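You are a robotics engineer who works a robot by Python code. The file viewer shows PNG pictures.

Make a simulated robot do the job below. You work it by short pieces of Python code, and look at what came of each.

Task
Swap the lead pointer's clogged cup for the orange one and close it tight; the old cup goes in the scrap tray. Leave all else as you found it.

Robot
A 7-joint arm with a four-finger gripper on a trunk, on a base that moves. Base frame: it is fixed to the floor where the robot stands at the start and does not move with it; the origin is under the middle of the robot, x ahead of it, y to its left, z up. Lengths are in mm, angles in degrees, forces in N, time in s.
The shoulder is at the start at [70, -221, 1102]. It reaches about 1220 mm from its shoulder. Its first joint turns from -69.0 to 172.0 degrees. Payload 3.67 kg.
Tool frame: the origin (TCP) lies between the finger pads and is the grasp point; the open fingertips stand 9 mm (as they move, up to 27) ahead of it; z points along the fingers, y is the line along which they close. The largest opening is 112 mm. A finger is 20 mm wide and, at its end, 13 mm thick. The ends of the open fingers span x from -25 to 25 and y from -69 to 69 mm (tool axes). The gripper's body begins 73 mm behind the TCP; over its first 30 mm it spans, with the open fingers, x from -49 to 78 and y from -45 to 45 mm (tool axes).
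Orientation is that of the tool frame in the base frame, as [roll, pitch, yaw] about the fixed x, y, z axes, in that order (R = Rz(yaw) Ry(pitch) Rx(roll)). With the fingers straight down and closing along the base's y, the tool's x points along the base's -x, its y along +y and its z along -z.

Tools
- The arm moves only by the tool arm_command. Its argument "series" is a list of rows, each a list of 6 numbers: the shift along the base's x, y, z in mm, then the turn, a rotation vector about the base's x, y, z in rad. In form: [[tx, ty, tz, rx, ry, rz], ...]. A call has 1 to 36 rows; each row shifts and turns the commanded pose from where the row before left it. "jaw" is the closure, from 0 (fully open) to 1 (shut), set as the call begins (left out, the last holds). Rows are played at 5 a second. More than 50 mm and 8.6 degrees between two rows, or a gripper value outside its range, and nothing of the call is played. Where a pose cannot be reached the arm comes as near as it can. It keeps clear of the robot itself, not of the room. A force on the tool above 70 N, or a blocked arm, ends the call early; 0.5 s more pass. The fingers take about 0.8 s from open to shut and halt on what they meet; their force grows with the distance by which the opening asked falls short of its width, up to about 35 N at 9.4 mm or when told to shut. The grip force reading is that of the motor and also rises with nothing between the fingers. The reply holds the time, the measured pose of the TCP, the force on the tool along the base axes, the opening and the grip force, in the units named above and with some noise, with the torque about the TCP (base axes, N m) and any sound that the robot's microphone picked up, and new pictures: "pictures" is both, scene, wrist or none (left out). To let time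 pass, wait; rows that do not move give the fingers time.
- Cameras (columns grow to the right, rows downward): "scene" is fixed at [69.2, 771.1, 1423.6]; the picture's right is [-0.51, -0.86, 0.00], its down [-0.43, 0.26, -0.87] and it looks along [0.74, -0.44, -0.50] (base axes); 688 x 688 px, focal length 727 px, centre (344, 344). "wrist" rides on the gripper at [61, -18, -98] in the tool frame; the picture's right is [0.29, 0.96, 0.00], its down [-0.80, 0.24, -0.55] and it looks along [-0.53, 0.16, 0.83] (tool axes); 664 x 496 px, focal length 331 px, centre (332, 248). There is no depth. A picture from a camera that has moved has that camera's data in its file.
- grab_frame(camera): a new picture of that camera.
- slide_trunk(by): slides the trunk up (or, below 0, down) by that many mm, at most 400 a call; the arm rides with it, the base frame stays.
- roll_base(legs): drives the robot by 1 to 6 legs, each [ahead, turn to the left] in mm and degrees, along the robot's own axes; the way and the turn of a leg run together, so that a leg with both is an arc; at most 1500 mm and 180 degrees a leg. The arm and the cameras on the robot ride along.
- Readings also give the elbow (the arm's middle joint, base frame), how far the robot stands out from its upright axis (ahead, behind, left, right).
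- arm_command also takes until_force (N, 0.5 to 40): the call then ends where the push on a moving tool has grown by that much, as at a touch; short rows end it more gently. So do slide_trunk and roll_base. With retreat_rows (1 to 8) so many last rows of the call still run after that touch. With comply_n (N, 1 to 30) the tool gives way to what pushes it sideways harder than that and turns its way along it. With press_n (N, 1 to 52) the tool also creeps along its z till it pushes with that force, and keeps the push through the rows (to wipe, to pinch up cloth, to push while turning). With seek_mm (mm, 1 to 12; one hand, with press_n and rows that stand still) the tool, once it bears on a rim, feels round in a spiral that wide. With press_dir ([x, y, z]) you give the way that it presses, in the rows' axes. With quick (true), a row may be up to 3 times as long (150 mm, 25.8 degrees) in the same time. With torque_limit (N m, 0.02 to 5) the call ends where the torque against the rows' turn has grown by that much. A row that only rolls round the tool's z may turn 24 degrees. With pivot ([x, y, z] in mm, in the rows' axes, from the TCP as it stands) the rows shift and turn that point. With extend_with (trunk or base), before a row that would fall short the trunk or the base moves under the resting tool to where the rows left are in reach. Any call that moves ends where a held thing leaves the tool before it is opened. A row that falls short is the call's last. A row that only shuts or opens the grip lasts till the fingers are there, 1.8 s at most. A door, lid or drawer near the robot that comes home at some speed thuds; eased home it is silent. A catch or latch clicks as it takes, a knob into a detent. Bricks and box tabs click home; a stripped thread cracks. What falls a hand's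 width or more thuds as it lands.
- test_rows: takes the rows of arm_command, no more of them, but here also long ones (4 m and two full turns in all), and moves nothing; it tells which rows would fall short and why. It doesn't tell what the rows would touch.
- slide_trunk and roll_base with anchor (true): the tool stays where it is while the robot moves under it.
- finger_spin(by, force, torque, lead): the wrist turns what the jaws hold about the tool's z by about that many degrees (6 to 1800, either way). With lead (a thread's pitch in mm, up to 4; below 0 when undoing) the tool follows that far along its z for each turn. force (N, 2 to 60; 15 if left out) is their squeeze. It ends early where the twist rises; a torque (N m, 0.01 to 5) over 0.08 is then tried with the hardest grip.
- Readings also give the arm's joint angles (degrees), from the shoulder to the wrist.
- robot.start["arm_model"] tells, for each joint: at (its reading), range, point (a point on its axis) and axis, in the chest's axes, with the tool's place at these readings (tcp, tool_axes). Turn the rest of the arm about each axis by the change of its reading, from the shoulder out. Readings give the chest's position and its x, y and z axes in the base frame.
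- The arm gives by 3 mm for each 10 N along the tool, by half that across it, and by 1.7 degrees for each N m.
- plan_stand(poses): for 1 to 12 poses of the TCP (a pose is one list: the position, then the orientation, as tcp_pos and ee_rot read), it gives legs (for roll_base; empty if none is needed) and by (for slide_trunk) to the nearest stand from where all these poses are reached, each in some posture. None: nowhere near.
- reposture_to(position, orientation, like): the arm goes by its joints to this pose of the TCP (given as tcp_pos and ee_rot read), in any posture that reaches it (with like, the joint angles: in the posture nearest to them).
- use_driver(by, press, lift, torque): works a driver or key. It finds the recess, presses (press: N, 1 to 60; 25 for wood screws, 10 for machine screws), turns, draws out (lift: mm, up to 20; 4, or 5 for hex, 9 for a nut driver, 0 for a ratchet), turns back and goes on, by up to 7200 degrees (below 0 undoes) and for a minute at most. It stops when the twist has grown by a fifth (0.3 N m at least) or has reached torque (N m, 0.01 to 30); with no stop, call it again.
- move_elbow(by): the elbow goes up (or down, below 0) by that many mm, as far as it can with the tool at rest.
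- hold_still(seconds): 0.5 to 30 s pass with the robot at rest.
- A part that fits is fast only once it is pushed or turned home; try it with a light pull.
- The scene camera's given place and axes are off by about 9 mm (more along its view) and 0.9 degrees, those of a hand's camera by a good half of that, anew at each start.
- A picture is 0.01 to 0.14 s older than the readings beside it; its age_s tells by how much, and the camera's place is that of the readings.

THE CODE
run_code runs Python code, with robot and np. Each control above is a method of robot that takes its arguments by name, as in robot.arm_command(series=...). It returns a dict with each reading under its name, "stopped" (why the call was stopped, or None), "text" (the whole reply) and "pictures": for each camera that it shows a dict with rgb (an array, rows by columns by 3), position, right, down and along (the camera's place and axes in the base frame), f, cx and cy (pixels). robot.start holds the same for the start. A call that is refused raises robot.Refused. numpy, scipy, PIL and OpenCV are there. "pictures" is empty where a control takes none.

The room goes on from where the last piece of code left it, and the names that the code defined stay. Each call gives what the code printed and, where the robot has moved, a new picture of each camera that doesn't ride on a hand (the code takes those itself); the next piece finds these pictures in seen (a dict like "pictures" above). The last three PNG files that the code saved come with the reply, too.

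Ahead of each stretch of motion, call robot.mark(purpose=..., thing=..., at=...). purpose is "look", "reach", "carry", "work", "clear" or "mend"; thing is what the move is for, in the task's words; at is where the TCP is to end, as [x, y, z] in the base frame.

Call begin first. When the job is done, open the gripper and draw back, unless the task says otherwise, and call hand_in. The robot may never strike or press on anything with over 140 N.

Request:
begin()

```text
The code runs in /workdir/runs/start0.
clock: 0.0
tcp_pos: [487.5, 202.1, 1120.2]
ee_rot: [180.0, 0.0, -180.0]
wrist_force: [-0.6, 0.4, -0.5]
ft_torque: [0.0, -0.01, 0.0]
finger_gap: 112.3
grip_force: 0.1
joint angles: [166.4, -9.9, 45.9, 108.9, -3.7, -54.7, 48.8]
elbow: [216.1, -105.0, 1589.5]
trunk travel left (down, up): [-550.0, 290.0]
robot x, y, heading: [-1.6, -1.7, 0.1]
stands out: [556.0, 280.0, 300.0, 300.0]
chest position: [-0.2, 0.3, 1101.2]
chest axes: [[1.0, 0.0, -0.0001], [0.0, 1.0, 0.0001], [0.0001, -0.0001, 1.0]]
at 0 s; pictures: scene
```

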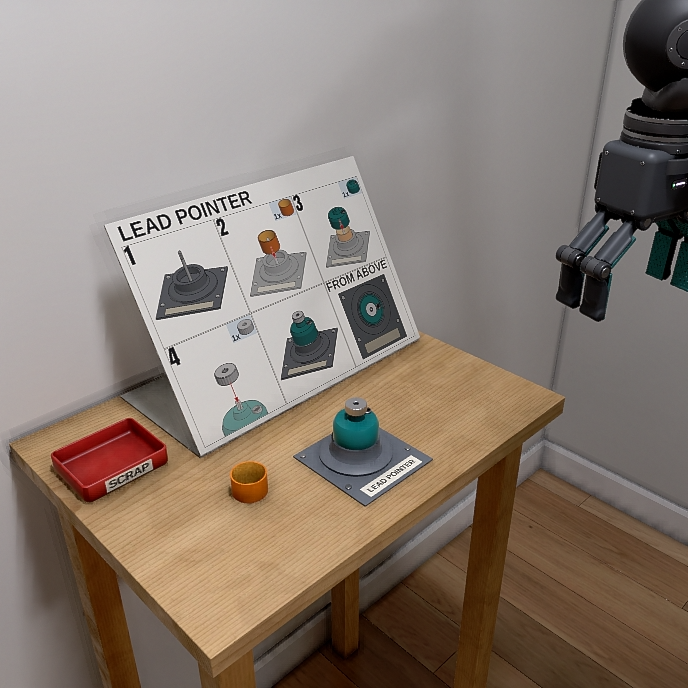

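```python
from PIL import Image
import cv2, json
print({k:v for k,v in robot.start.items() if k not in('pictures',)})
s=robot.grab_frame(camera='scene'); 
print(s.keys())
P=s['pictures']['scene']; print({k:v for k,v in P.items() if k!='rgb'})
def crop(rgb,box,sc,name):
    im=Image.fromarray(np.asarray(rgb).astype(np.uint8)).crop(box); im=im.resize((int(im.width*sc),int(im.height*sc)),Image.LANCZOS); im.save(name)
crop(P['rgb'],(95,145,430,465),3.4,'board.png')
crop(P['rgb'],(215,380,445,520),5,'ptr.png')
w=robot.grab_frame(camera='wrist'); W=w['pictures']['wrist']; print({k:v for k,v in W.items() if k!='rgb'})
Image.fromarray(W['rgb']).save('w.png')
```

```text
{'stopped': None, 'text': 'clock: 0.0\ntcp_pos: [487.5, 202.1, 1120.2]\nee_rot: [180.0, 0.0, -180.0]\nwrist_force: [-0.6, 0.4, -0.5]\nft_torque: [0.0, -0.01, 0.0]\nfinger_gap: 112.3\ngrip_force: 0.1\njoint angles: [166.4, -9.9, 45.9, 108.9, -3.7, -54.7, 48.8]\nelbow: [216.1, -105.0, 1589.5]\ntrunk travel left (down, up): [-550.0, 290.0]\nrobot x, y, heading: [-1.6, -1.7, 0.1]\nstands out: [556.0, 280.0, 300.0, 300.0]\nchest position: [-0.2, 0.3, 1101.2]\nchest axes: [[1.0, 0.0, -0.0001], [0.0, 1.0, 0.0001], [0.0001, -0.0001, 1.0]]', 'clock': 0.0, 'tcp_pos': [487.5, 202.1, 1120.2], 'ee_rot': [180.0, 0.0, -180.0], 'wrist_force': [-0.6, 0.4, -0.5], 'ft_torque': [0.0, -0.01, 0.0], 'finger_gap': 112.3, 'grip_force': 0.1, 'joint angles': [166.4, -9.9, 45.9, 108.9, -3.7, -54.7, 48.8], 'elbow': [216.1, -105.0, 1589.5], 'trunk travel left (down, up)': [-550.0, 290.0], 'robot x, y, heading': [-1.6, -1.7, 0.1], 'stands out': [556.0, 280.0, 300.0, 300.0], 'chest position': [-0.2, 0.3, 1101.2], 'chest axes': [[1.0, 0.0, -0.0001], [0.0, 1.0, 0.0001], [0.0001, -0.0001, 1.0]], 'arm_model': {'at': [166.43, -9.88, 45.91, 108.88,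 -3.69, -54.71, 48.78], 'range': [[-66.0, 170.0], [-23.0, 147.0], [-147.0, 147.0], [2.0, 144.0], [-164.0, 164.0], [-115.0, 115.0], [-172.0, 172.0]], 'point': [[69.9, -136.1, 0.1], [69.9, -221.4, 0.1], [105.9, -194.6, 149.5], [213.7, -106.3, 487.7], [312.0, 2.3, 428.8], [487.6, 202.7, 240.2], [487.6, 202.7, 185.2]], 'axis': [[0.0, -1.0, 0.0001], [0.9721, 0.0, -0.2345], [0.2311, 0.1717, 0.9577], [-0.7262, 0.6855, 0.0523], [0.5379, 0.6139, -0.5777], [0.7522, -0.6589, 0.0002], [0.0002, -0.0001, -1.0]], 'slides': [False, False, False, False, False, False, False], 'tcp': [487.6, 202.7, 18.7], 'tool_axes': [[-1.0, 0.0, -0.0002], [0.0, 1.0, -0.0001], [0.0002, -0.0001, -1.0]]}}
dict_keys(['stopped', 'text', 'taken', 'pictures'])
{'position': array([  69.2,  771.1, 1423.6]), 'right': array([-0.5102, -0.8601,  0.    ]), 'down': array([-0.4307,  0.2555, -0.8656]), 'along': array([ 0.7445, -0.4416, -0.5008]), 'f': 726.9, 'cx': 344.0, 'cy': 344.0, 'age_s': 0.1}
{'position': array([ 426.4,  184.1, 1218.8]), 'right': array([-0.2885,  0.9575,  0.0012]), 'down': array([0.7975, 0.2396, 0.5537]), 'along': array([ 0.5299,  0.1607, -0.8327]), 'f': 330.6, 'cx': 332.0, 'cy': 248.0, 'age_s': 0.101}
at 0 s; pictures: board.png, ptr.png, w.png
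```

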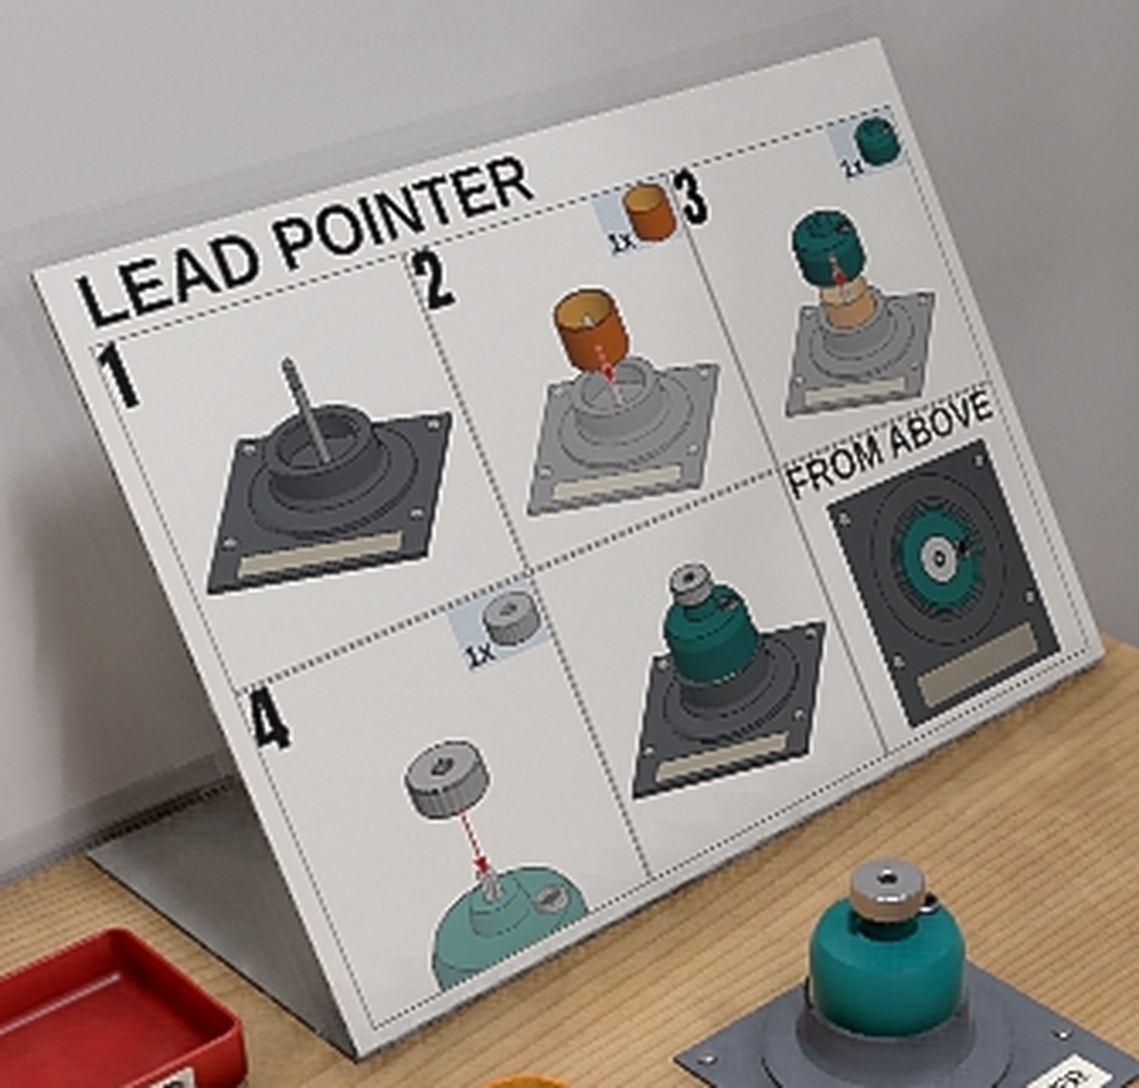

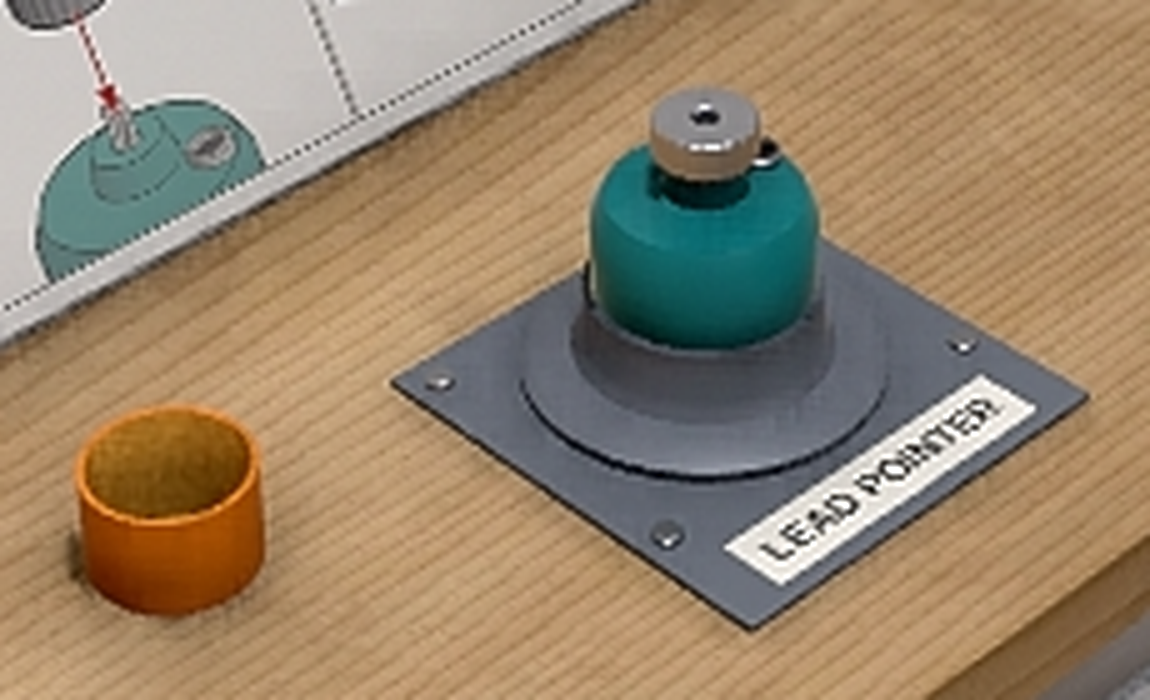

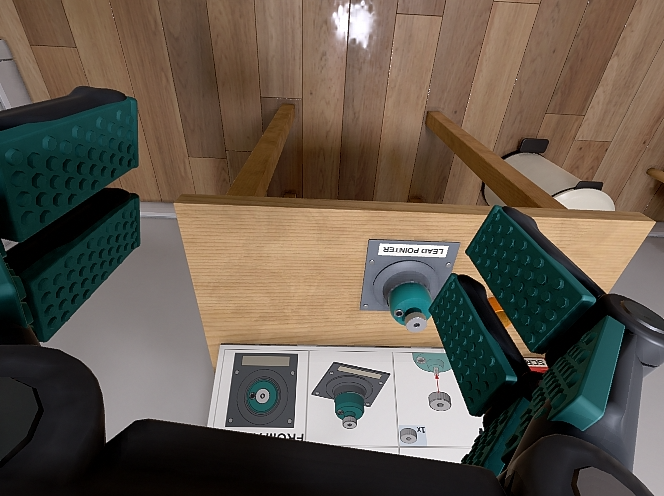

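```python
def avg(cam,n=8):
    ims=[];P=None
    for i in range(n):
        P=robot.grab_frame(camera=cam)['pictures'][cam]; ims.append(P['rgb'].astype(float))
    P=dict(P); P['rgb']=np.clip(np.mean(ims,0),0,255).round().astype(np.uint8); return P
S0=avg('scene'); W0=avg('wrist')
def gcrop(rgb,box,sc,name,step=10,grid=True):
    from PIL import ImageDraw
    im=Image.fromarray(np.asarray(rgb).astype(np.uint8)).crop(box); im=im.resize((int(im.width*sc),int(im.height*sc)),Image.BICUBIC)
    d=ImageDraw.Draw(im)
    if grid:
        for x in range((box[0]//step+1)*step,box[2],step):
            X=(x-box[0])*sc; d.line([(X,0),(X,8)],fill=(255,0,0)); d.text((X+2,8),str(x),fill=(255,255,0))
        for y in range((box[1]//step+1)*step,box[3],step):
            Y=(y-box[1])*sc; d.line([(0,Y),(8,Y)],fill=(255,0,0)); d.text((10,Y-5),str(y),fill=(255,255,0))
    im.save(name)
gcrop(S0['rgb'],(285,385,440,515),8,'a.png')
gcrop(W0['rgb'],(350,225,480,345),8,'b.png')
gcrop(S0['rgb'],(40,405,290,515),5,'c.png')
```

```text
at 0 s; pictures: a.png, b.png, c.png
```

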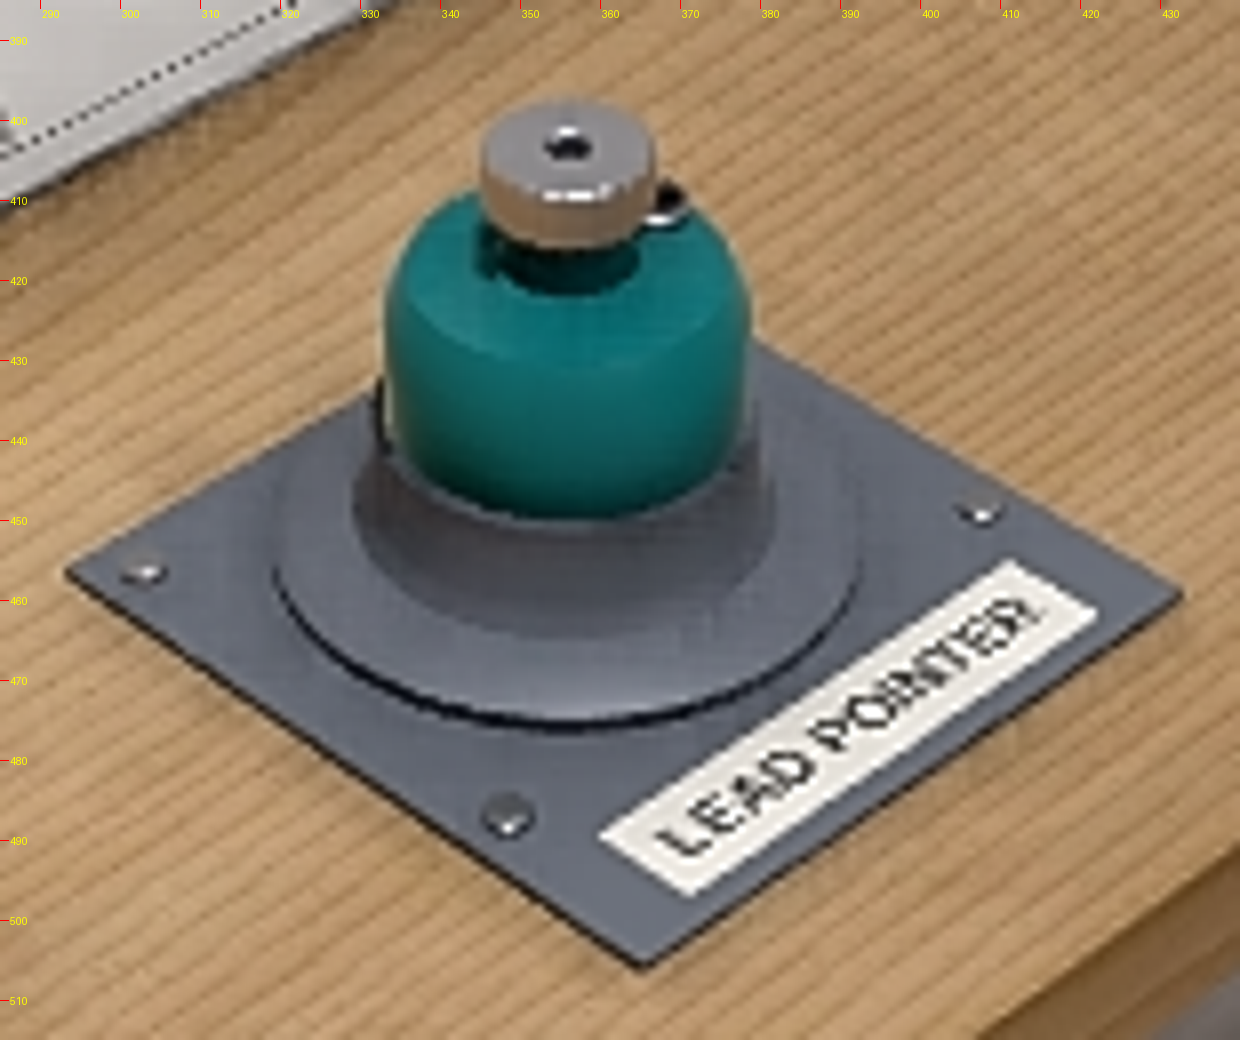

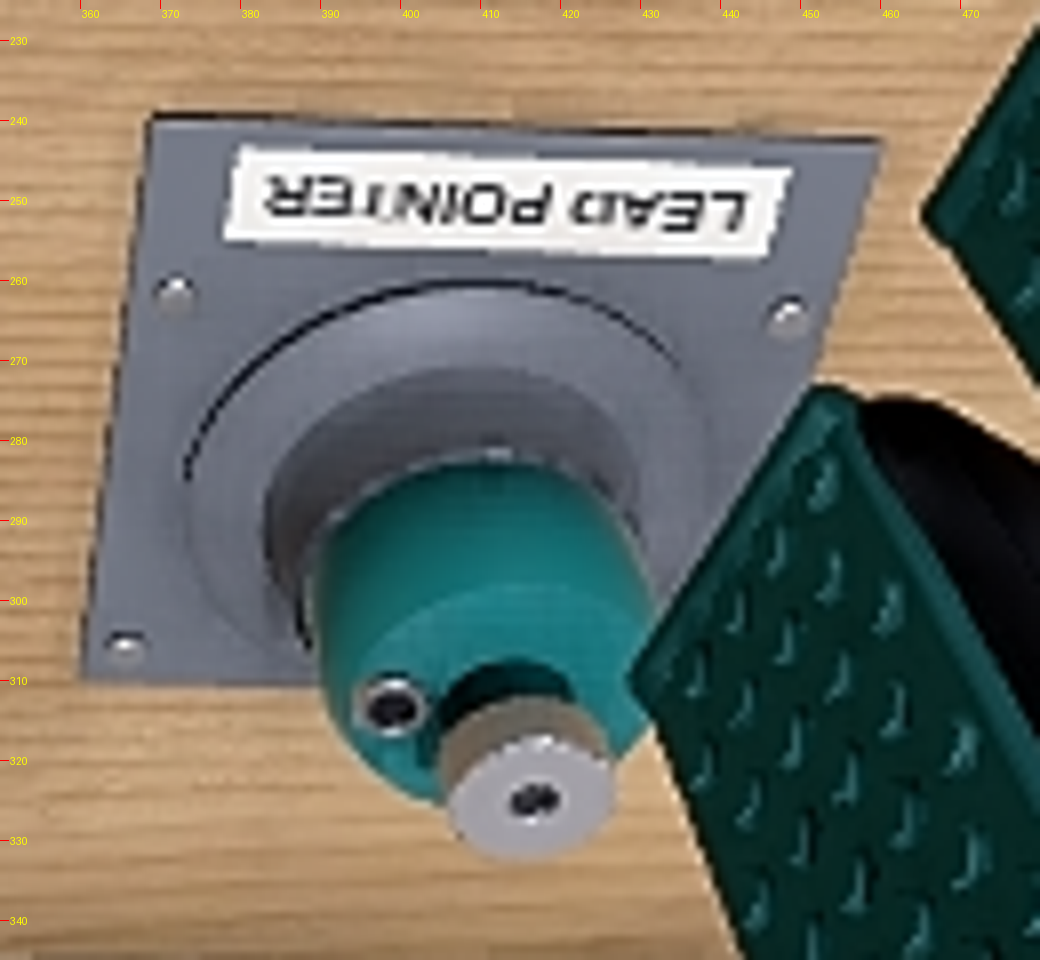

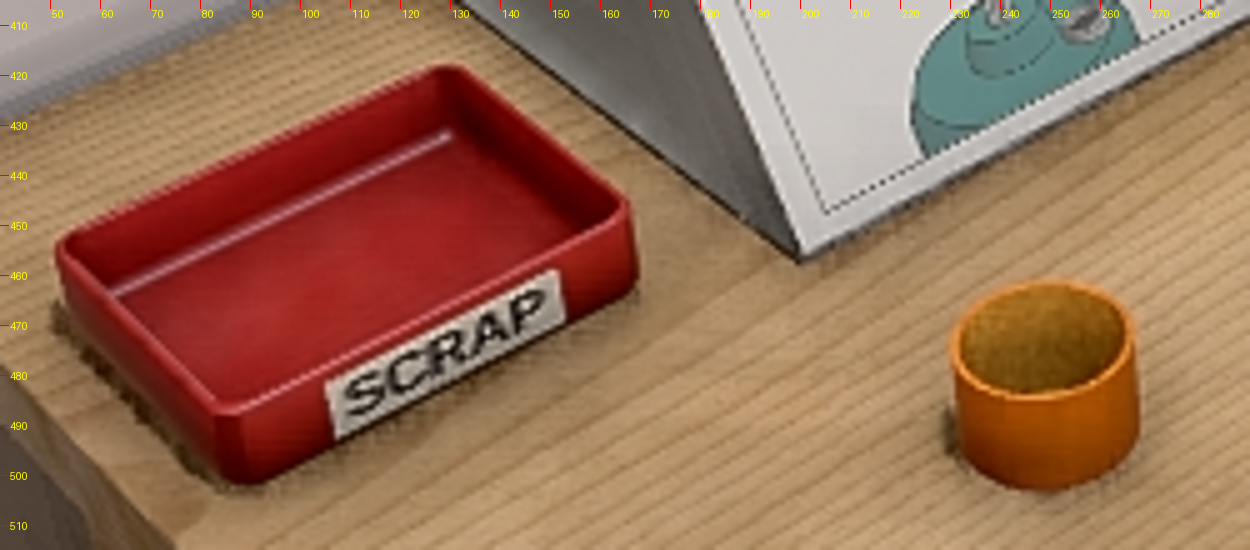

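```python
def ray(P,u,v):
    d=np.array(P['along'])+np.array(P['right'])*(u-P['cx'])/P['f']+np.array(P['down'])*(v-P['cy'])/P['f']
    return np.array(P['position'],float), d/np.linalg.norm(d)
def tri(obs):
    A=np.zeros((3,3));b=np.zeros(3);rs=[]
    for P,u,v in obs:
        o,d=ray(P,u,v);M=np.eye(3)-np.outer(d,d);A+=M;b+=M@o;rs.append((o,M))
    x=np.linalg.solve(A,b);return x,[np.linalg.norm(M@(x-o)) for o,M in rs]
def onz(P,u,v,z):
    o,d=ray(P,u,v);return o+d*(z-o[2])/d[2]
def proj(P,X):
    r=np.asarray(X,float)-P['position'];z=r@P['along']
    return np.stack([P['cx']+P['f']*(r@P['right'])/z,P['cy']+P['f']*(r@P['down'])/z],-1)
np.set_printoptions(precision=2,suppress=True,linewidth=160)
sa=lambda x,y:(285+x/8,385+y/8); wb=lambda x,y:(350+x/8,225+y/8); sc_=lambda x,y:(40+x/5,405+y/5)
pts={'nut':((568,147),(534,800)),'c1':((642,962),(884,143)),'c2':((1183,592),(150,118)),'s1':((508,815),(788,317)),'s2':((980,508),(175,291)),'guide':((664,198),(391,706))}
for k,(a,b) in pts.items(): print(k,*tri([(S0,*sa(*a)),(W0,*wb(*b))]))
for k,a,b in [('tabR',(565,398),(175,203)),('tabN',(213,660),(655,221)),('boardR',(421,339),(220,345))]: print(k,*tri([(S0,*a),(W0,*b)]))
```

```text
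nut [699.58 381.97 914.13] [np.float64(3.5619193114679932), np.float64(3.5619193114681784)]
c1 [608.8  423.54 836.53] [np.float64(1.812915343398809), np.float64(1.8129153433986949)]
c2 [641.24 301.89 833.1 ] [np.float64(2.6983354358345073), np.float64(2.6983354358344536)]
s1 [645.78 424.4  837.65] [np.float64(2.277270918902937), np.float64(2.2772709189029765)]
s2 [673.56 318.49 834.69] [np.float64(2.498662550018238), np.float64(2.4986625500184174)]
guide [703.25 361.91 895.08] [np.float64(3.6009908734177047), np.float64(3.600990873417691)]
tabR [668.25  40.05 819.97] [np.float64(2.984226317195684), np.float64(2.984226317195759)]
tabN [505.46 653.63 835.71] [np.float64(0.9420893381292251), np.float64(0.9420893381293272)]
boardR [905.02 131.13 836.55] [np.float64(7.694483359497886), np.float64(7.694483359498114)]
at 0 s; pictures: none, as the robot has not moved
```

```python
zt=833
for k,a in [('cup bottom front',sc_(1047,490)),('tray bot near',sc_(245,485)),('tray bot right',sc_(638,290)),('board L',sc_(800,262)),('board R',(421,340)),('tabR',(565,398)),('tabN',(213,660)),('tabL',(10,446)),('tabFar',(424,334)),('plate far',sa(65,570))]:
    print(k,onz(S0,*a,zt))
for h in (30,33,36,40): print(h,'cup top',onz(S0,*sc_(1043,340),zt+h), np.linalg.norm(onz(S0,*sc_(950,345),zt+h)-onz(S0,*sc_(1135,335),zt+h)))
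for a in [(55,245),(447,62),(632,203),(228,418)]: print('tray rim',onz(S0,*sc_(*a),zt+25))
d=(np.array([700,382,905])-S0['position'])@S0['along']; k=d/S0['f']; print(k,'nut dia',(655-481)/8*k,'cover',(751-385)/8*k*1.01)
# board top
for a in [(105,224),(353,156)]:
    print([onz(S0,*a,z).round() for z in (1000,1030,1060,1090)])
from scipy.spatial.transform import Rotation as Rot
for yaw in (180,150,120,90,-150,-120,-90):
    print(yaw,robot.plan_stand(poses=[[700,382,905,180,0,yaw],[700,382,1000,180,0,yaw],[720,515,850,180,0,yaw],[850,640,870,180,0,yaw]])['text'])
```

```text
cup bottom front [682.52 536.81 833.  ]
tray bot near [780.6 698.8 833. ]
tray bot right [802.55 595.49 833.  ]
board L [792.2  556.21 833.  ]
board R [894.1  135.16 833.  ]
tabR [651.74  56.12 833.  ]
tabN [506.35 652.91 833.  ]
tabL [940.96 761.09 833.  ]
tabFar [907.91 119.03 833.  ]
plate far [733.55 452.8  833.  ]
30 cup top [698.85 528.35 863.  ] 43.34614644189605
33 cup top [695.49 529.65 866.  ] 43.11418347485067
36 cup top [692.12 530.95 869.  ] 42.88222050780509
40 cup top [687.62 532.68 873.  ] 42.572936551744725
tray rim [861.46 720.75 858.  ]
tray rim [888.1  615.44 858.  ]
tray rim [805.06 593.04 858.  ]
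tray rim [775.32 699.64 858.  ]
1.239746925299216 nut dia 26.964495625257946 cover 57.28560605076352
[array([1233.,  533., 1000.]), array([1151.,  550., 1030.]), array([1068.,  567., 1060.]), array([ 986.,  584., 1090.])]
[array([1369.,  -22., 1000.]), array([1277.,   34., 1030.]), array([1185.,   91., 1060.]), array([1093.,  147., 1090.])]
180 legs: [[0.0, 68.2], [403.9, 0.0], [0.0, -68.2]]
by: 0.0
150 legs: [[0.0, 45.0], [318.2, 0.0], [0.0, -30.0]]
by: 0.0
120 legs: [[0.0, 53.1], [375.0, 0.0], [0.0, -53.1]]
by: 0.0
90 legs: [[0.0, 36.9], [375.0, 0.0], [0.0, -36.9]]
by: 0.0
-150 legs: [[0.0, 53.1], [375.0, 0.0], [0.0, -53.1]]
by: 0.0
-120 legs: [[0.0, 36.9], [375.0, 0.0], [0.0, -36.9]]
by: 0.0
-90 legs: [[0.0, 53.1], [375.0, 0.0], [0.0, -53.1]]
by: 0.0
at 0 s; pictures: scene
```

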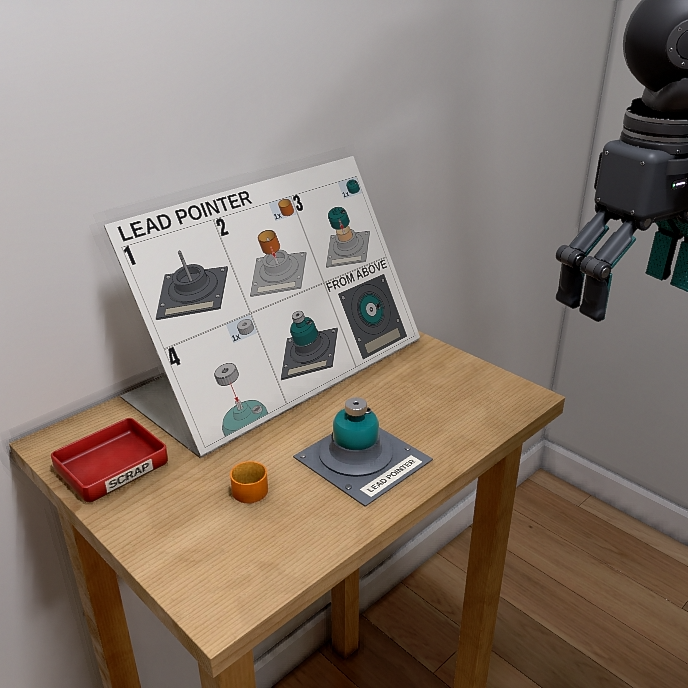

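```python
for k,a in [('corner',(545,470)),('wall r',(688,541)),('wall back',(300,660)),('far leg',(345,657))]: print(k,onz(S0,*a,0))
for k,a in [('leg r',(287,105)),('leg l',(432,115)),('bin',(520,150)),('bin2',(600,190)),('wallr',(25,80)),('thing',(650,172))]: print(k,onz(W0,*a,0),onz(W0,*a,250))
gcrop(S0['rgb'],(150,240,235,325),11,'a.png',grid=False)
gcrop(S0['rgb'],(240,190,380,305),8,'b.png',grid=False)
gcrop(W0['rgb'],(215,340,480,450),4.5,'c.png',grid=False)
```

```text
corner [1225.78 -618.16    0.  ]
wall r [ 817.07 -737.68    0.  ]
wall back [1023.81  319.13   -0.  ]
far leg [979.14 228.78   0.  ]
leg r [681.23 100.83   0.  ] [628.96 117.91 250.  ]
leg l [567.1  592.95   0.  ] [538.24 509.09 250.  ]
bin [584.77 960.01   0.  ] [552.28 800.86 250.  ]
bin2 [ 631.25 1358.28    0.  ] [ 589.23 1117.43  250.  ]
wallr [ 855.41 -745.1     0.  ] [ 767.41 -554.5   250.  ]
thing [ 514.19 1489.07    0.  ] [ 496.18 1221.4   250.  ]
at 0 s; pictures: a.png, b.png, c.png
```

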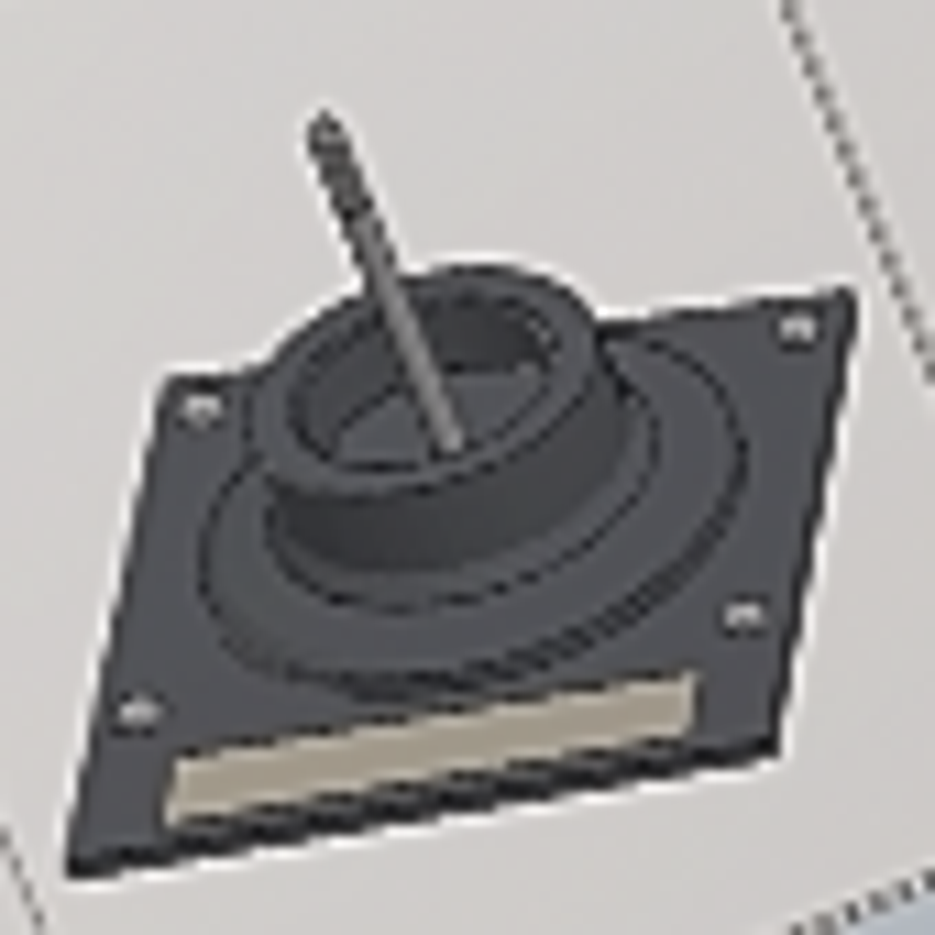

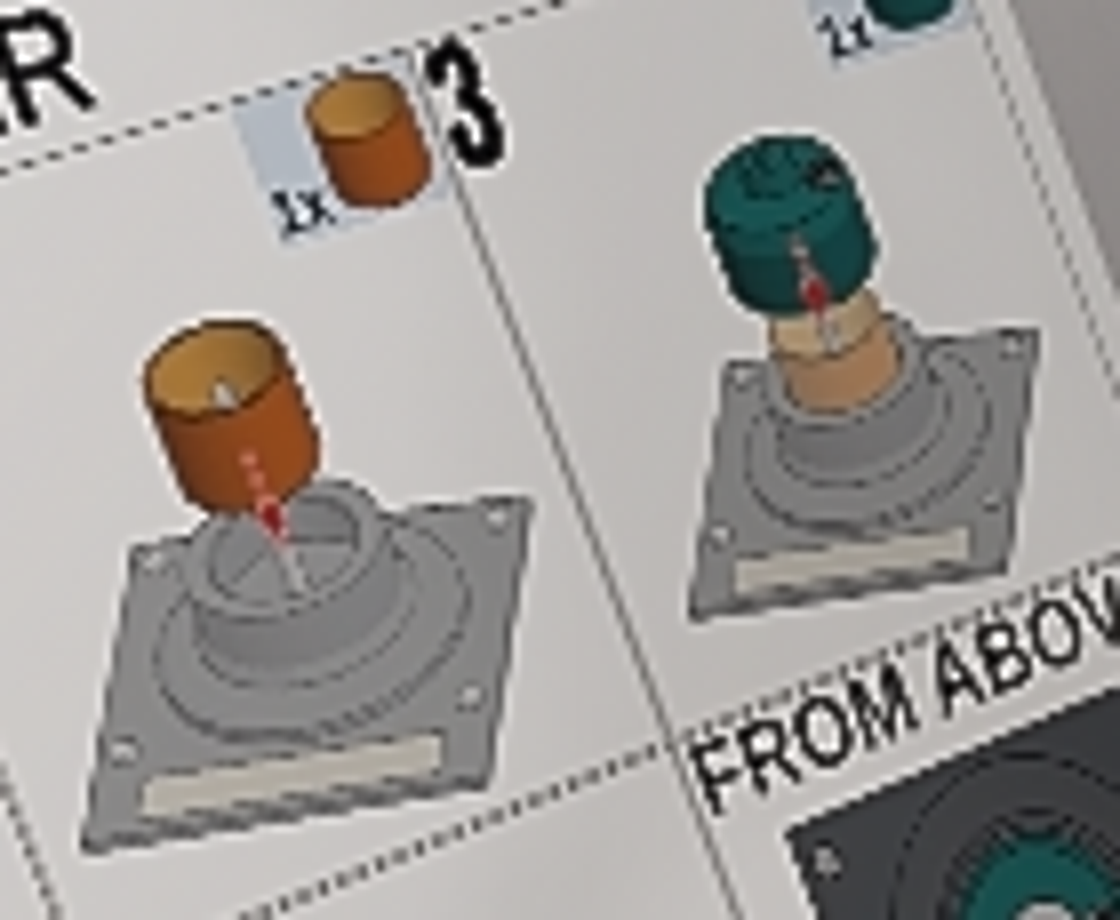

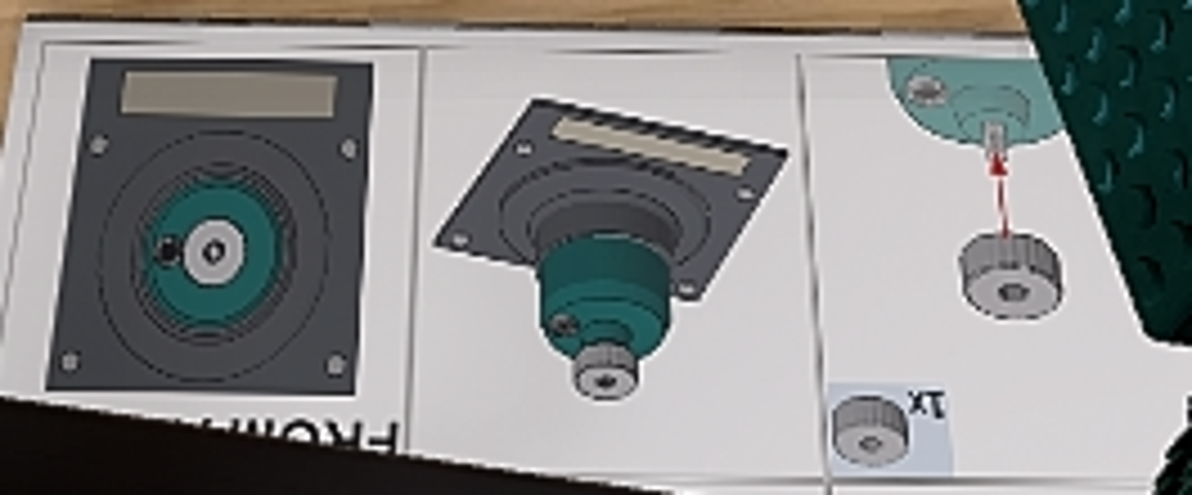

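```python
robot.mark(purpose='reach',thing="lead pointer's nut",at=[569,436,1120])
r=robot.roll_base(legs=[[220,25]]); print(r['text'])
W1=avg('wrist'); print({k:v for k,v in W1.items() if k!='rgb'})
gcrop(W1['rgb'],(0,0,664,496),1.8,'a.png',step=50)
```

```text
clock: 2.2
tcp_pos: [564.0, 440.4, 1120.4]
ee_rot: [-179.9, 0.0, -154.3]
wrist_force: [-0.3, 0.2, 0.4]
ft_torque: [0.02, 0.03, 0.03]
finger_gap: 112.3
grip_force: 0.0
joint angles: [166.4, -9.9, 45.9, 108.8, -3.7, -54.8, 48.8]
elbow: [448.7, 45.9, 1586.8]
trunk travel left (down, up): [-550.0, 290.0]
robot x, y, heading: [208.9, 47.8, 25.7]
stands out: [556.0, 280.0, 300.0, 300.0]
chest position: [210.7, 46.8, 1101.1]
chest axes: [[0.902, 0.4318, 0.0002], [-0.4318, 0.902, 0.0002], [-0.0001, -0.0003, 1.0]]
{'position': array([ 516.8,  398.7, 1221.1]), 'right': array([-0.67,  0.74, -0.  ]), 'down': array([0.62, 0.56, 0.55]), 'along': array([ 0.41,  0.37, -0.83]), 'f': 330.6, 'cx': 332.0, 'cy': 248.0, 'age_s': 0.095}
at 2 s; pictures: scene, a.png
```

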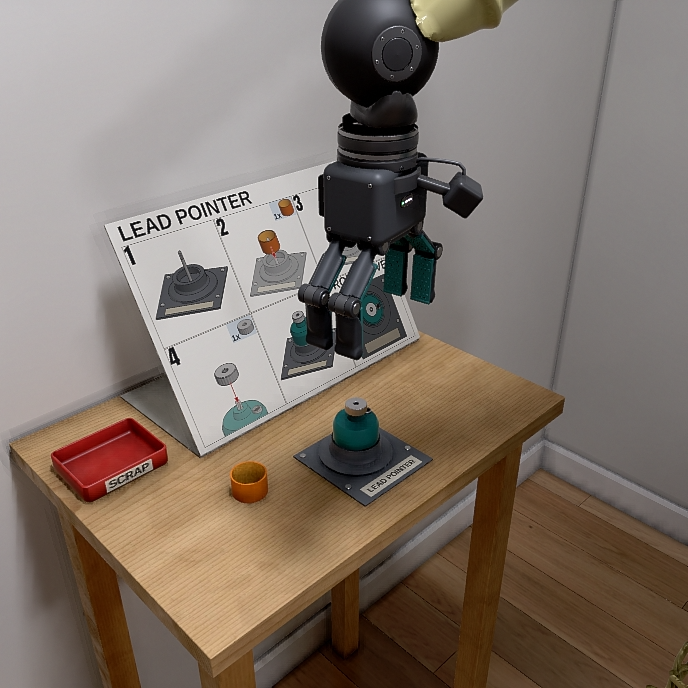

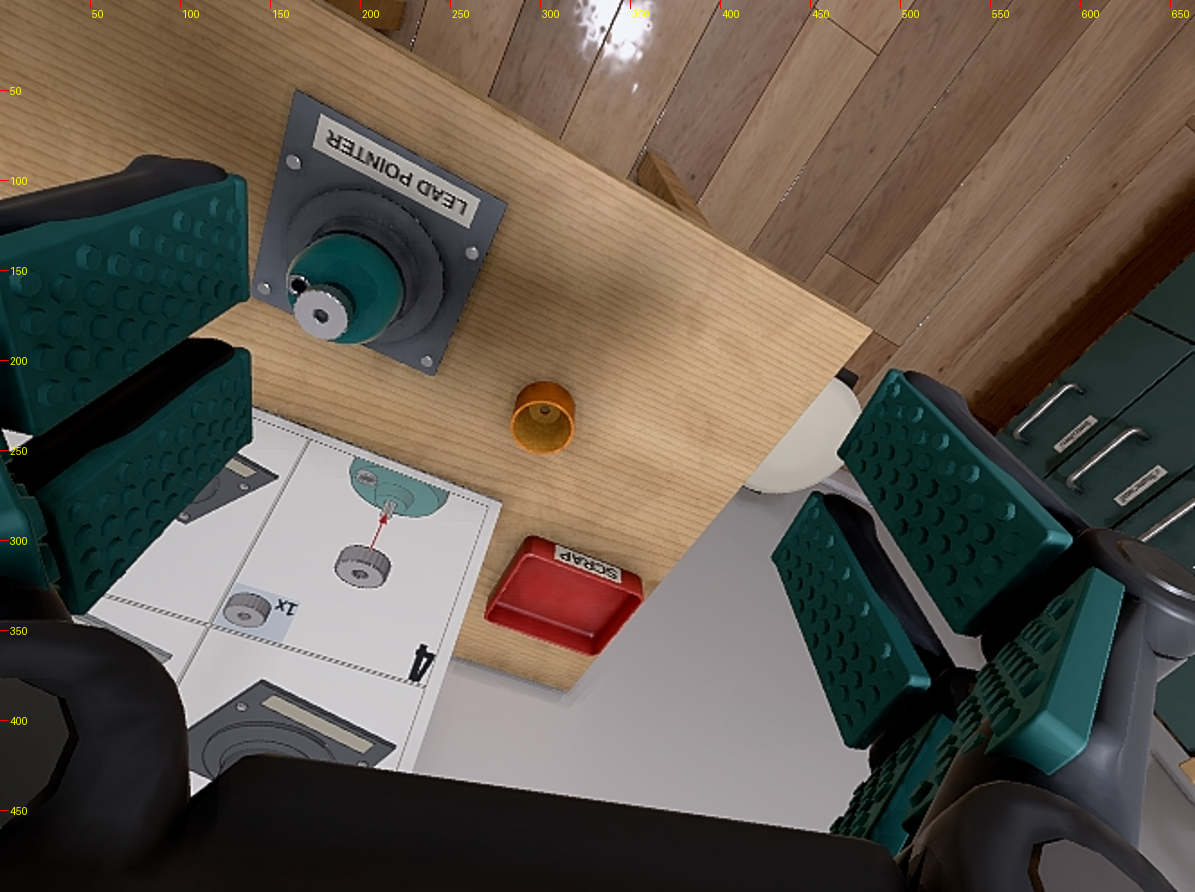

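```python
R1=robot.hold_still(seconds=0.5) if False else r
gcrop(W1['rgb'],(130,40,290,215),6.5,'a.png')
gcrop(W1['rgb'],(260,200,370,370),7,'b.png')
S1=avg('scene')
gcrop(S1['rgb'],(285,385,440,515),8,'c.png')
print(repr(W1['position']),W1['right'].tolist(),W1['down'].tolist(),W1['along'].tolist())
g=robot.grab_frame(camera='wrist'); print(g['text'],g['taken'])
```

```text
array([ 516.8,  398.7, 1221.1]) [-0.6732, 0.7395, -0.0005] [0.6153, 0.5606, 0.5541] [0.41, 0.3727, -0.8324]
taken
at 2 s; pictures: a.png, b.png, c.png
```

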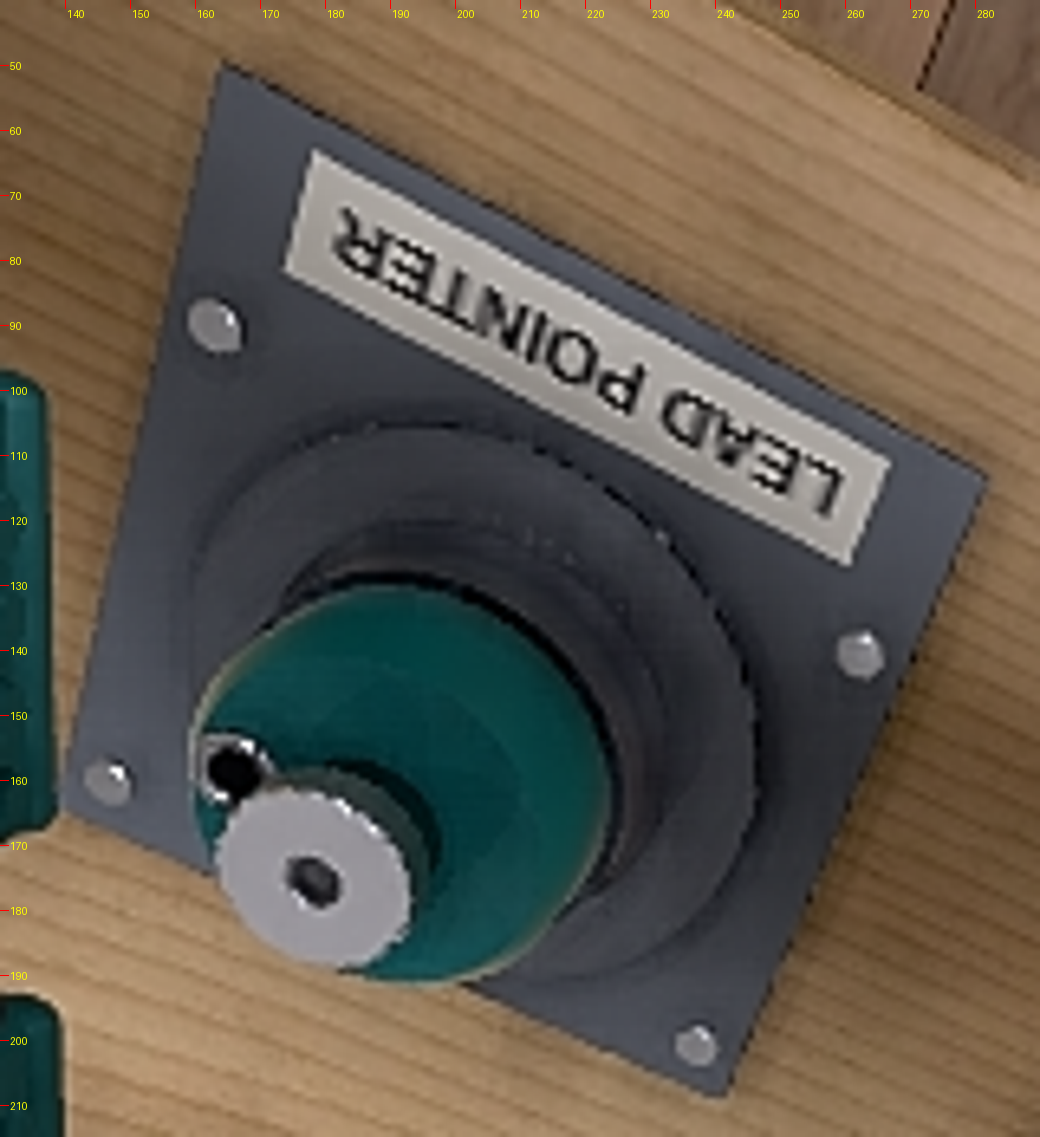

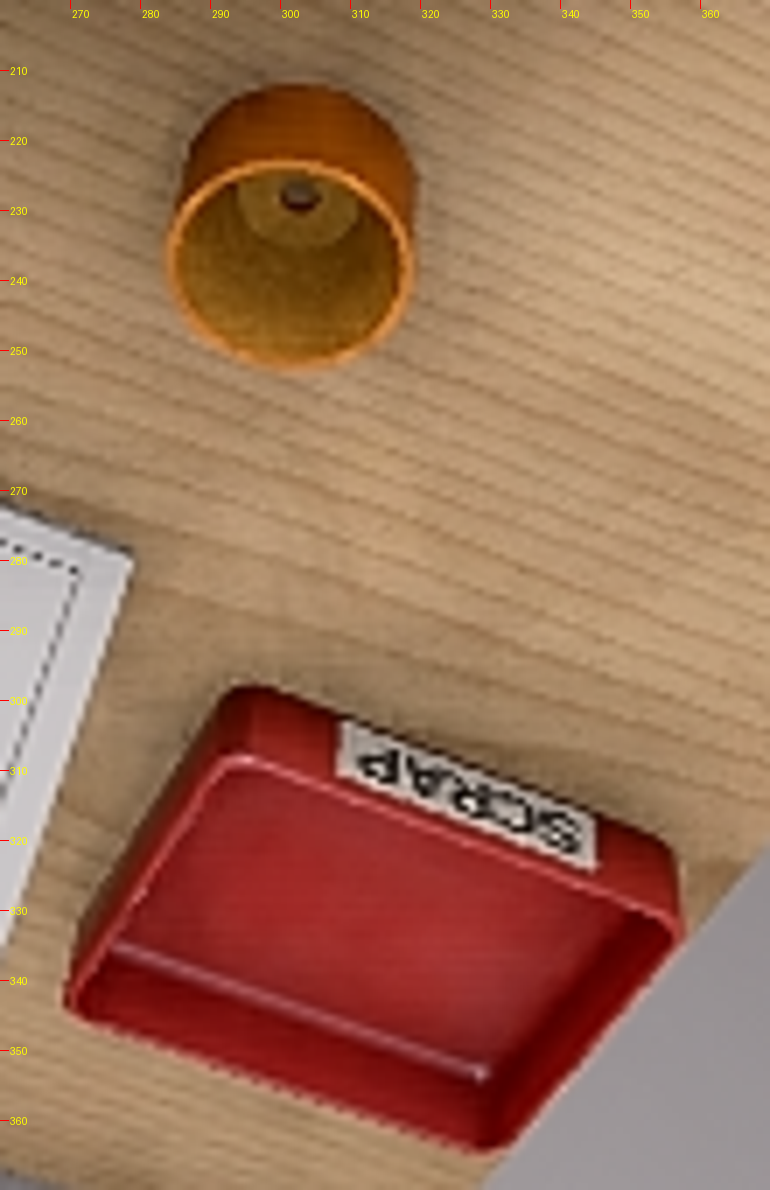

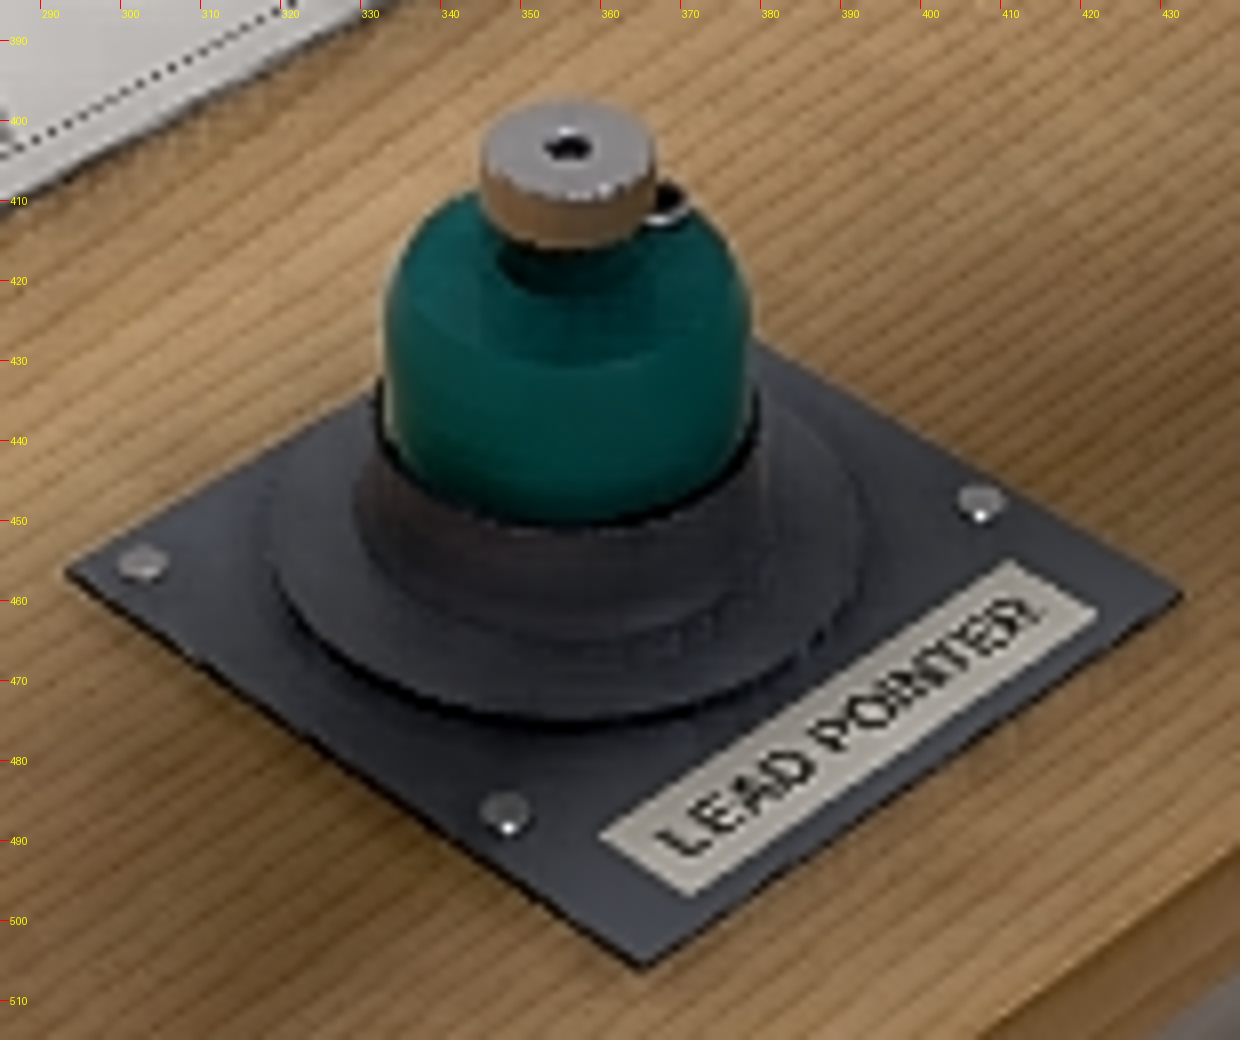

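```python
for i in range(4):
    P=robot.grab_frame(camera='wrist')['pictures']['wrist']; print(P['position'],P['along'].tolist())
from scipy.optimize import least_squares
def corr(P,c):
    B=np.stack([P['right'],P['down'],P['along']],1).astype(float)
    U,_,Vt=np.linalg.svd(B);B=U@Vt
    B2=B@Rot.from_rotvec(np.radians(c[3:6])).as_matrix()
    Q=dict(P);Q['position']=P['position']+B@c[:3];Q['right'],Q['down'],Q['along']=B2.T;return Q
VIEWS={'S':S0,'W0':W0,'W1':W1}
OBS={}
def add(view,f,**kw):
    for k,a in kw.items(): OBS[(view,k)]=np.array(f(*a))
add('S',sa,nut=(568,148),c1=(642,962),c2=(1183,591),c4=(65,569),s1=(506,812),s2=(981,503),s4=(143,563),guide=(664,198),l1=(690,897),l2=(1099,613),l3=(1010,559),l4=(597,835))
add('S',sc_,cup=(1043,340),bL=(801,259),t1=(325,383),t2=(556,268),t3=(566,318),t4=(336,440))
add('S',lambda x,y:(x,y),tabN=(213,660))
add('W0',wb,nut=(534,800),c1=(884,143),c2=(150,118),c3=(82,682),s1=(788,317),s2=(175,291),s3=(125,647),guide=(391,706),l1=(793,169),l2=(239,146),l3=(223,239),l4=(767,258))
add('W1',lambda x,y:(130+x/6.5,40+y/6.5),nut=(314,882),c1=(989,479),c2=(221,62),c4=(724,1100),s1=(860,653),s2=(215,324),s3=(108,783),s4=(697,1045),guide=(234,770),l1=(891,463),l2=(314,149),l3=(284,271),l4=(849,567))
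add('W1',lambda x,y:(260+x/7,200+y/7),cup=(290,265),bL=(134,556),t1=(597,871),t2=(336,775),t3=(339,720),t4=(597,819))
PLANE=['c1','c2','c3','c4','l1','l2','l3','l4']
def bundle(verbose=True):
    global CS,CW,PT,DV
    names=sorted({k for v,k in OBS}); wv=[v for v in VIEWS if v!='S']
    names=[n for n in names if sum(1 for v,k in OBS if k==n)>=2 or n in PLANE]
    x0=[np.zeros(12+6*len(wv))]
    for n in names:
        ob=[(VIEWS[v],*OBS[(v,k)]) for v,k in OBS if k==n]
        x0.append(tri(ob)[0] if len(ob)>1 else onz(*ob[0],835))
    x0=np.concatenate(x0); n0=12+6*len(wv)
    def cams(x):
        C={'S':corr(VIEWS['S'],x[:6])}
        for i,v in enumerate(wv): C[v]=corr(VIEWS[v],x[6:12]+x[12+6*i:18+6*i])
        return C
    def res(x):
        C=cams(x);X=dict(zip(names,x[n0:].reshape(-1,3)));r=[]
        for (v,k),uv in OBS.items():
            if k in X: r+=list((proj(C[v],X[k])-uv)/(0.3 if k not in('tabN','bL','guide') else 1.0))
        r+=list(x[:6]/[5,5,8,.55,.55,.55])+list(x[6:12]/[3,3,4,.33,.33,.33])
        for i,v in enumerate(wv): r+=list(x[12+6*i:18+6*i]/(np.array([1.2,1.2,1.2,.12,.12,.12]) if v in('W0','W1') else np.array([.3,.3,.3,.06,.06,.06])))
        zs=np.array([X[n][2] for n in PLANE if n in X]); r+=list((zs-zs.mean())/0.3)
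        ss=np.array([X[n] for n in('s1','s2','s3','s4')]); r+=list((ss[:,2]-ss[:,2].mean())/0.3)
        r+=list((ss[:,:2].mean(0)-X['nut'][:2])/0.4)
        return np.array(r)
    o=least_squares(res,x0,loss='soft_l1',f_scale=2); x=o.x
    CS,CW=x[:6],x[6:12];PT=dict(zip(names,x[n0:].reshape(-1,3)));DV=cams(x)
    cov=np.linalg.inv(o.jac.T@o.jac);sd=np.sqrt(np.diag(cov))
    if verbose:
        print('cost',o.cost,'CS',CS,'CW',CW,sd[6:12])
        for i,n in enumerate(names): print(n,PT[n],sd[n0+3*i:n0+3*i+3])
        print({f'{v}.{k}':(proj(DV[v],PT[k])-uv).round(1).tolist() for (v,k),uv in OBS.items() if k in PT and np.abs(proj(DV[v],PT[k])-uv).max()>0.6})
bundle()
cur=np.array(r['tcp_pos'])
for tgt,dy in [([700,382,905],0),([700,382,905],-30),([700,382,905],30),([695,530,850],0),([830,650,860],0),([830,650,960],0)]:
    print(tgt,dy,robot.test_rows(series=[[*(np.array(tgt)-cur),0,0,np.radians(dy)]])['text'])
```

```text
[ 516.8  398.7 1221.1] [0.41, 0.3727, -0.8324]
[ 516.8  398.7 1221.1] [0.41, 0.3727, -0.8324]
[ 516.8  398.7 1221.1] [0.41, 0.3727, -0.8324]
[ 516.8  398.7 1221.1] [0.41, 0.3727, -0.8324]
cost 16.90190078241216 CS [ 5.01 -7.35  8.14  0.36  0.02  0.03] CW [ 1.43  1.49  5.52 -0.11  0.12  0.41] [2.99 2.79 4.43 0.2  0.23 0.26]
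bL [786.96 548.37 852.93] [6.39 4.22 6.59]
c1 [607.74 417.09 852.09] [4.42 3.2  6.04]
c2 [636.49 299.49 852.08] [4.73 3.36 6.05]
c3 [759.25 330.16 852.26] [5.82 3.69 6.05]
c4 [729.6  447.4  852.25] [5.44 3.6  6.06]
cup [699.48 519.89 877.33] [5.11 3.7  5.89]
guide [698.96 357.52 909.01] [5.25 3.46 5.87]
l1 [616.03 404.14 852.31] [4.49 3.21 6.05]
l2 [637.57 314.9  852.39] [4.72 3.33 6.05]
l3 [655.57 319.16 852.37] [4.86 3.37 6.06]
l4 [633.84 408.58 852.33] [4.62 3.26 6.05]
nut [695.85 376.37 927.05] [5.07 3.38 5.54]
s1 [643.87 417.9  853.2 ] [4.68 3.29 6.07]
s2 [668.67 315.16 853.22] [4.95 3.41 6.07]
s3 [748.07 334.59 853.24] [5.63 3.61 6.08]
s4 [722.89 437.14 853.37] [5.34 3.55 6.08]
t1 [777.17 666.34 871.26] [5.91 4.73 6.03]
t2 [792.45 607.09 870.5 ] [6.02 4.42 6.05]
t3 [792.31 606.66 854.87] [6.05 4.43 6.18]
t4 [776.58 666.82 855.18] [5.94 4.75 6.17]
{'W0.s2': [-0.1, 0.6]}
[700, 382, 905] 0 every row is in reach
[700, 382, 905] -30 every row is in reach
[700, 382, 905] 30 every row is in reach
[695, 530, 850] 0 every row is in reach
[830, 650, 860] 0 every row is in reach
[830, 650, 960] 0 every row is in reach
at 2 s; pictures: scene
```

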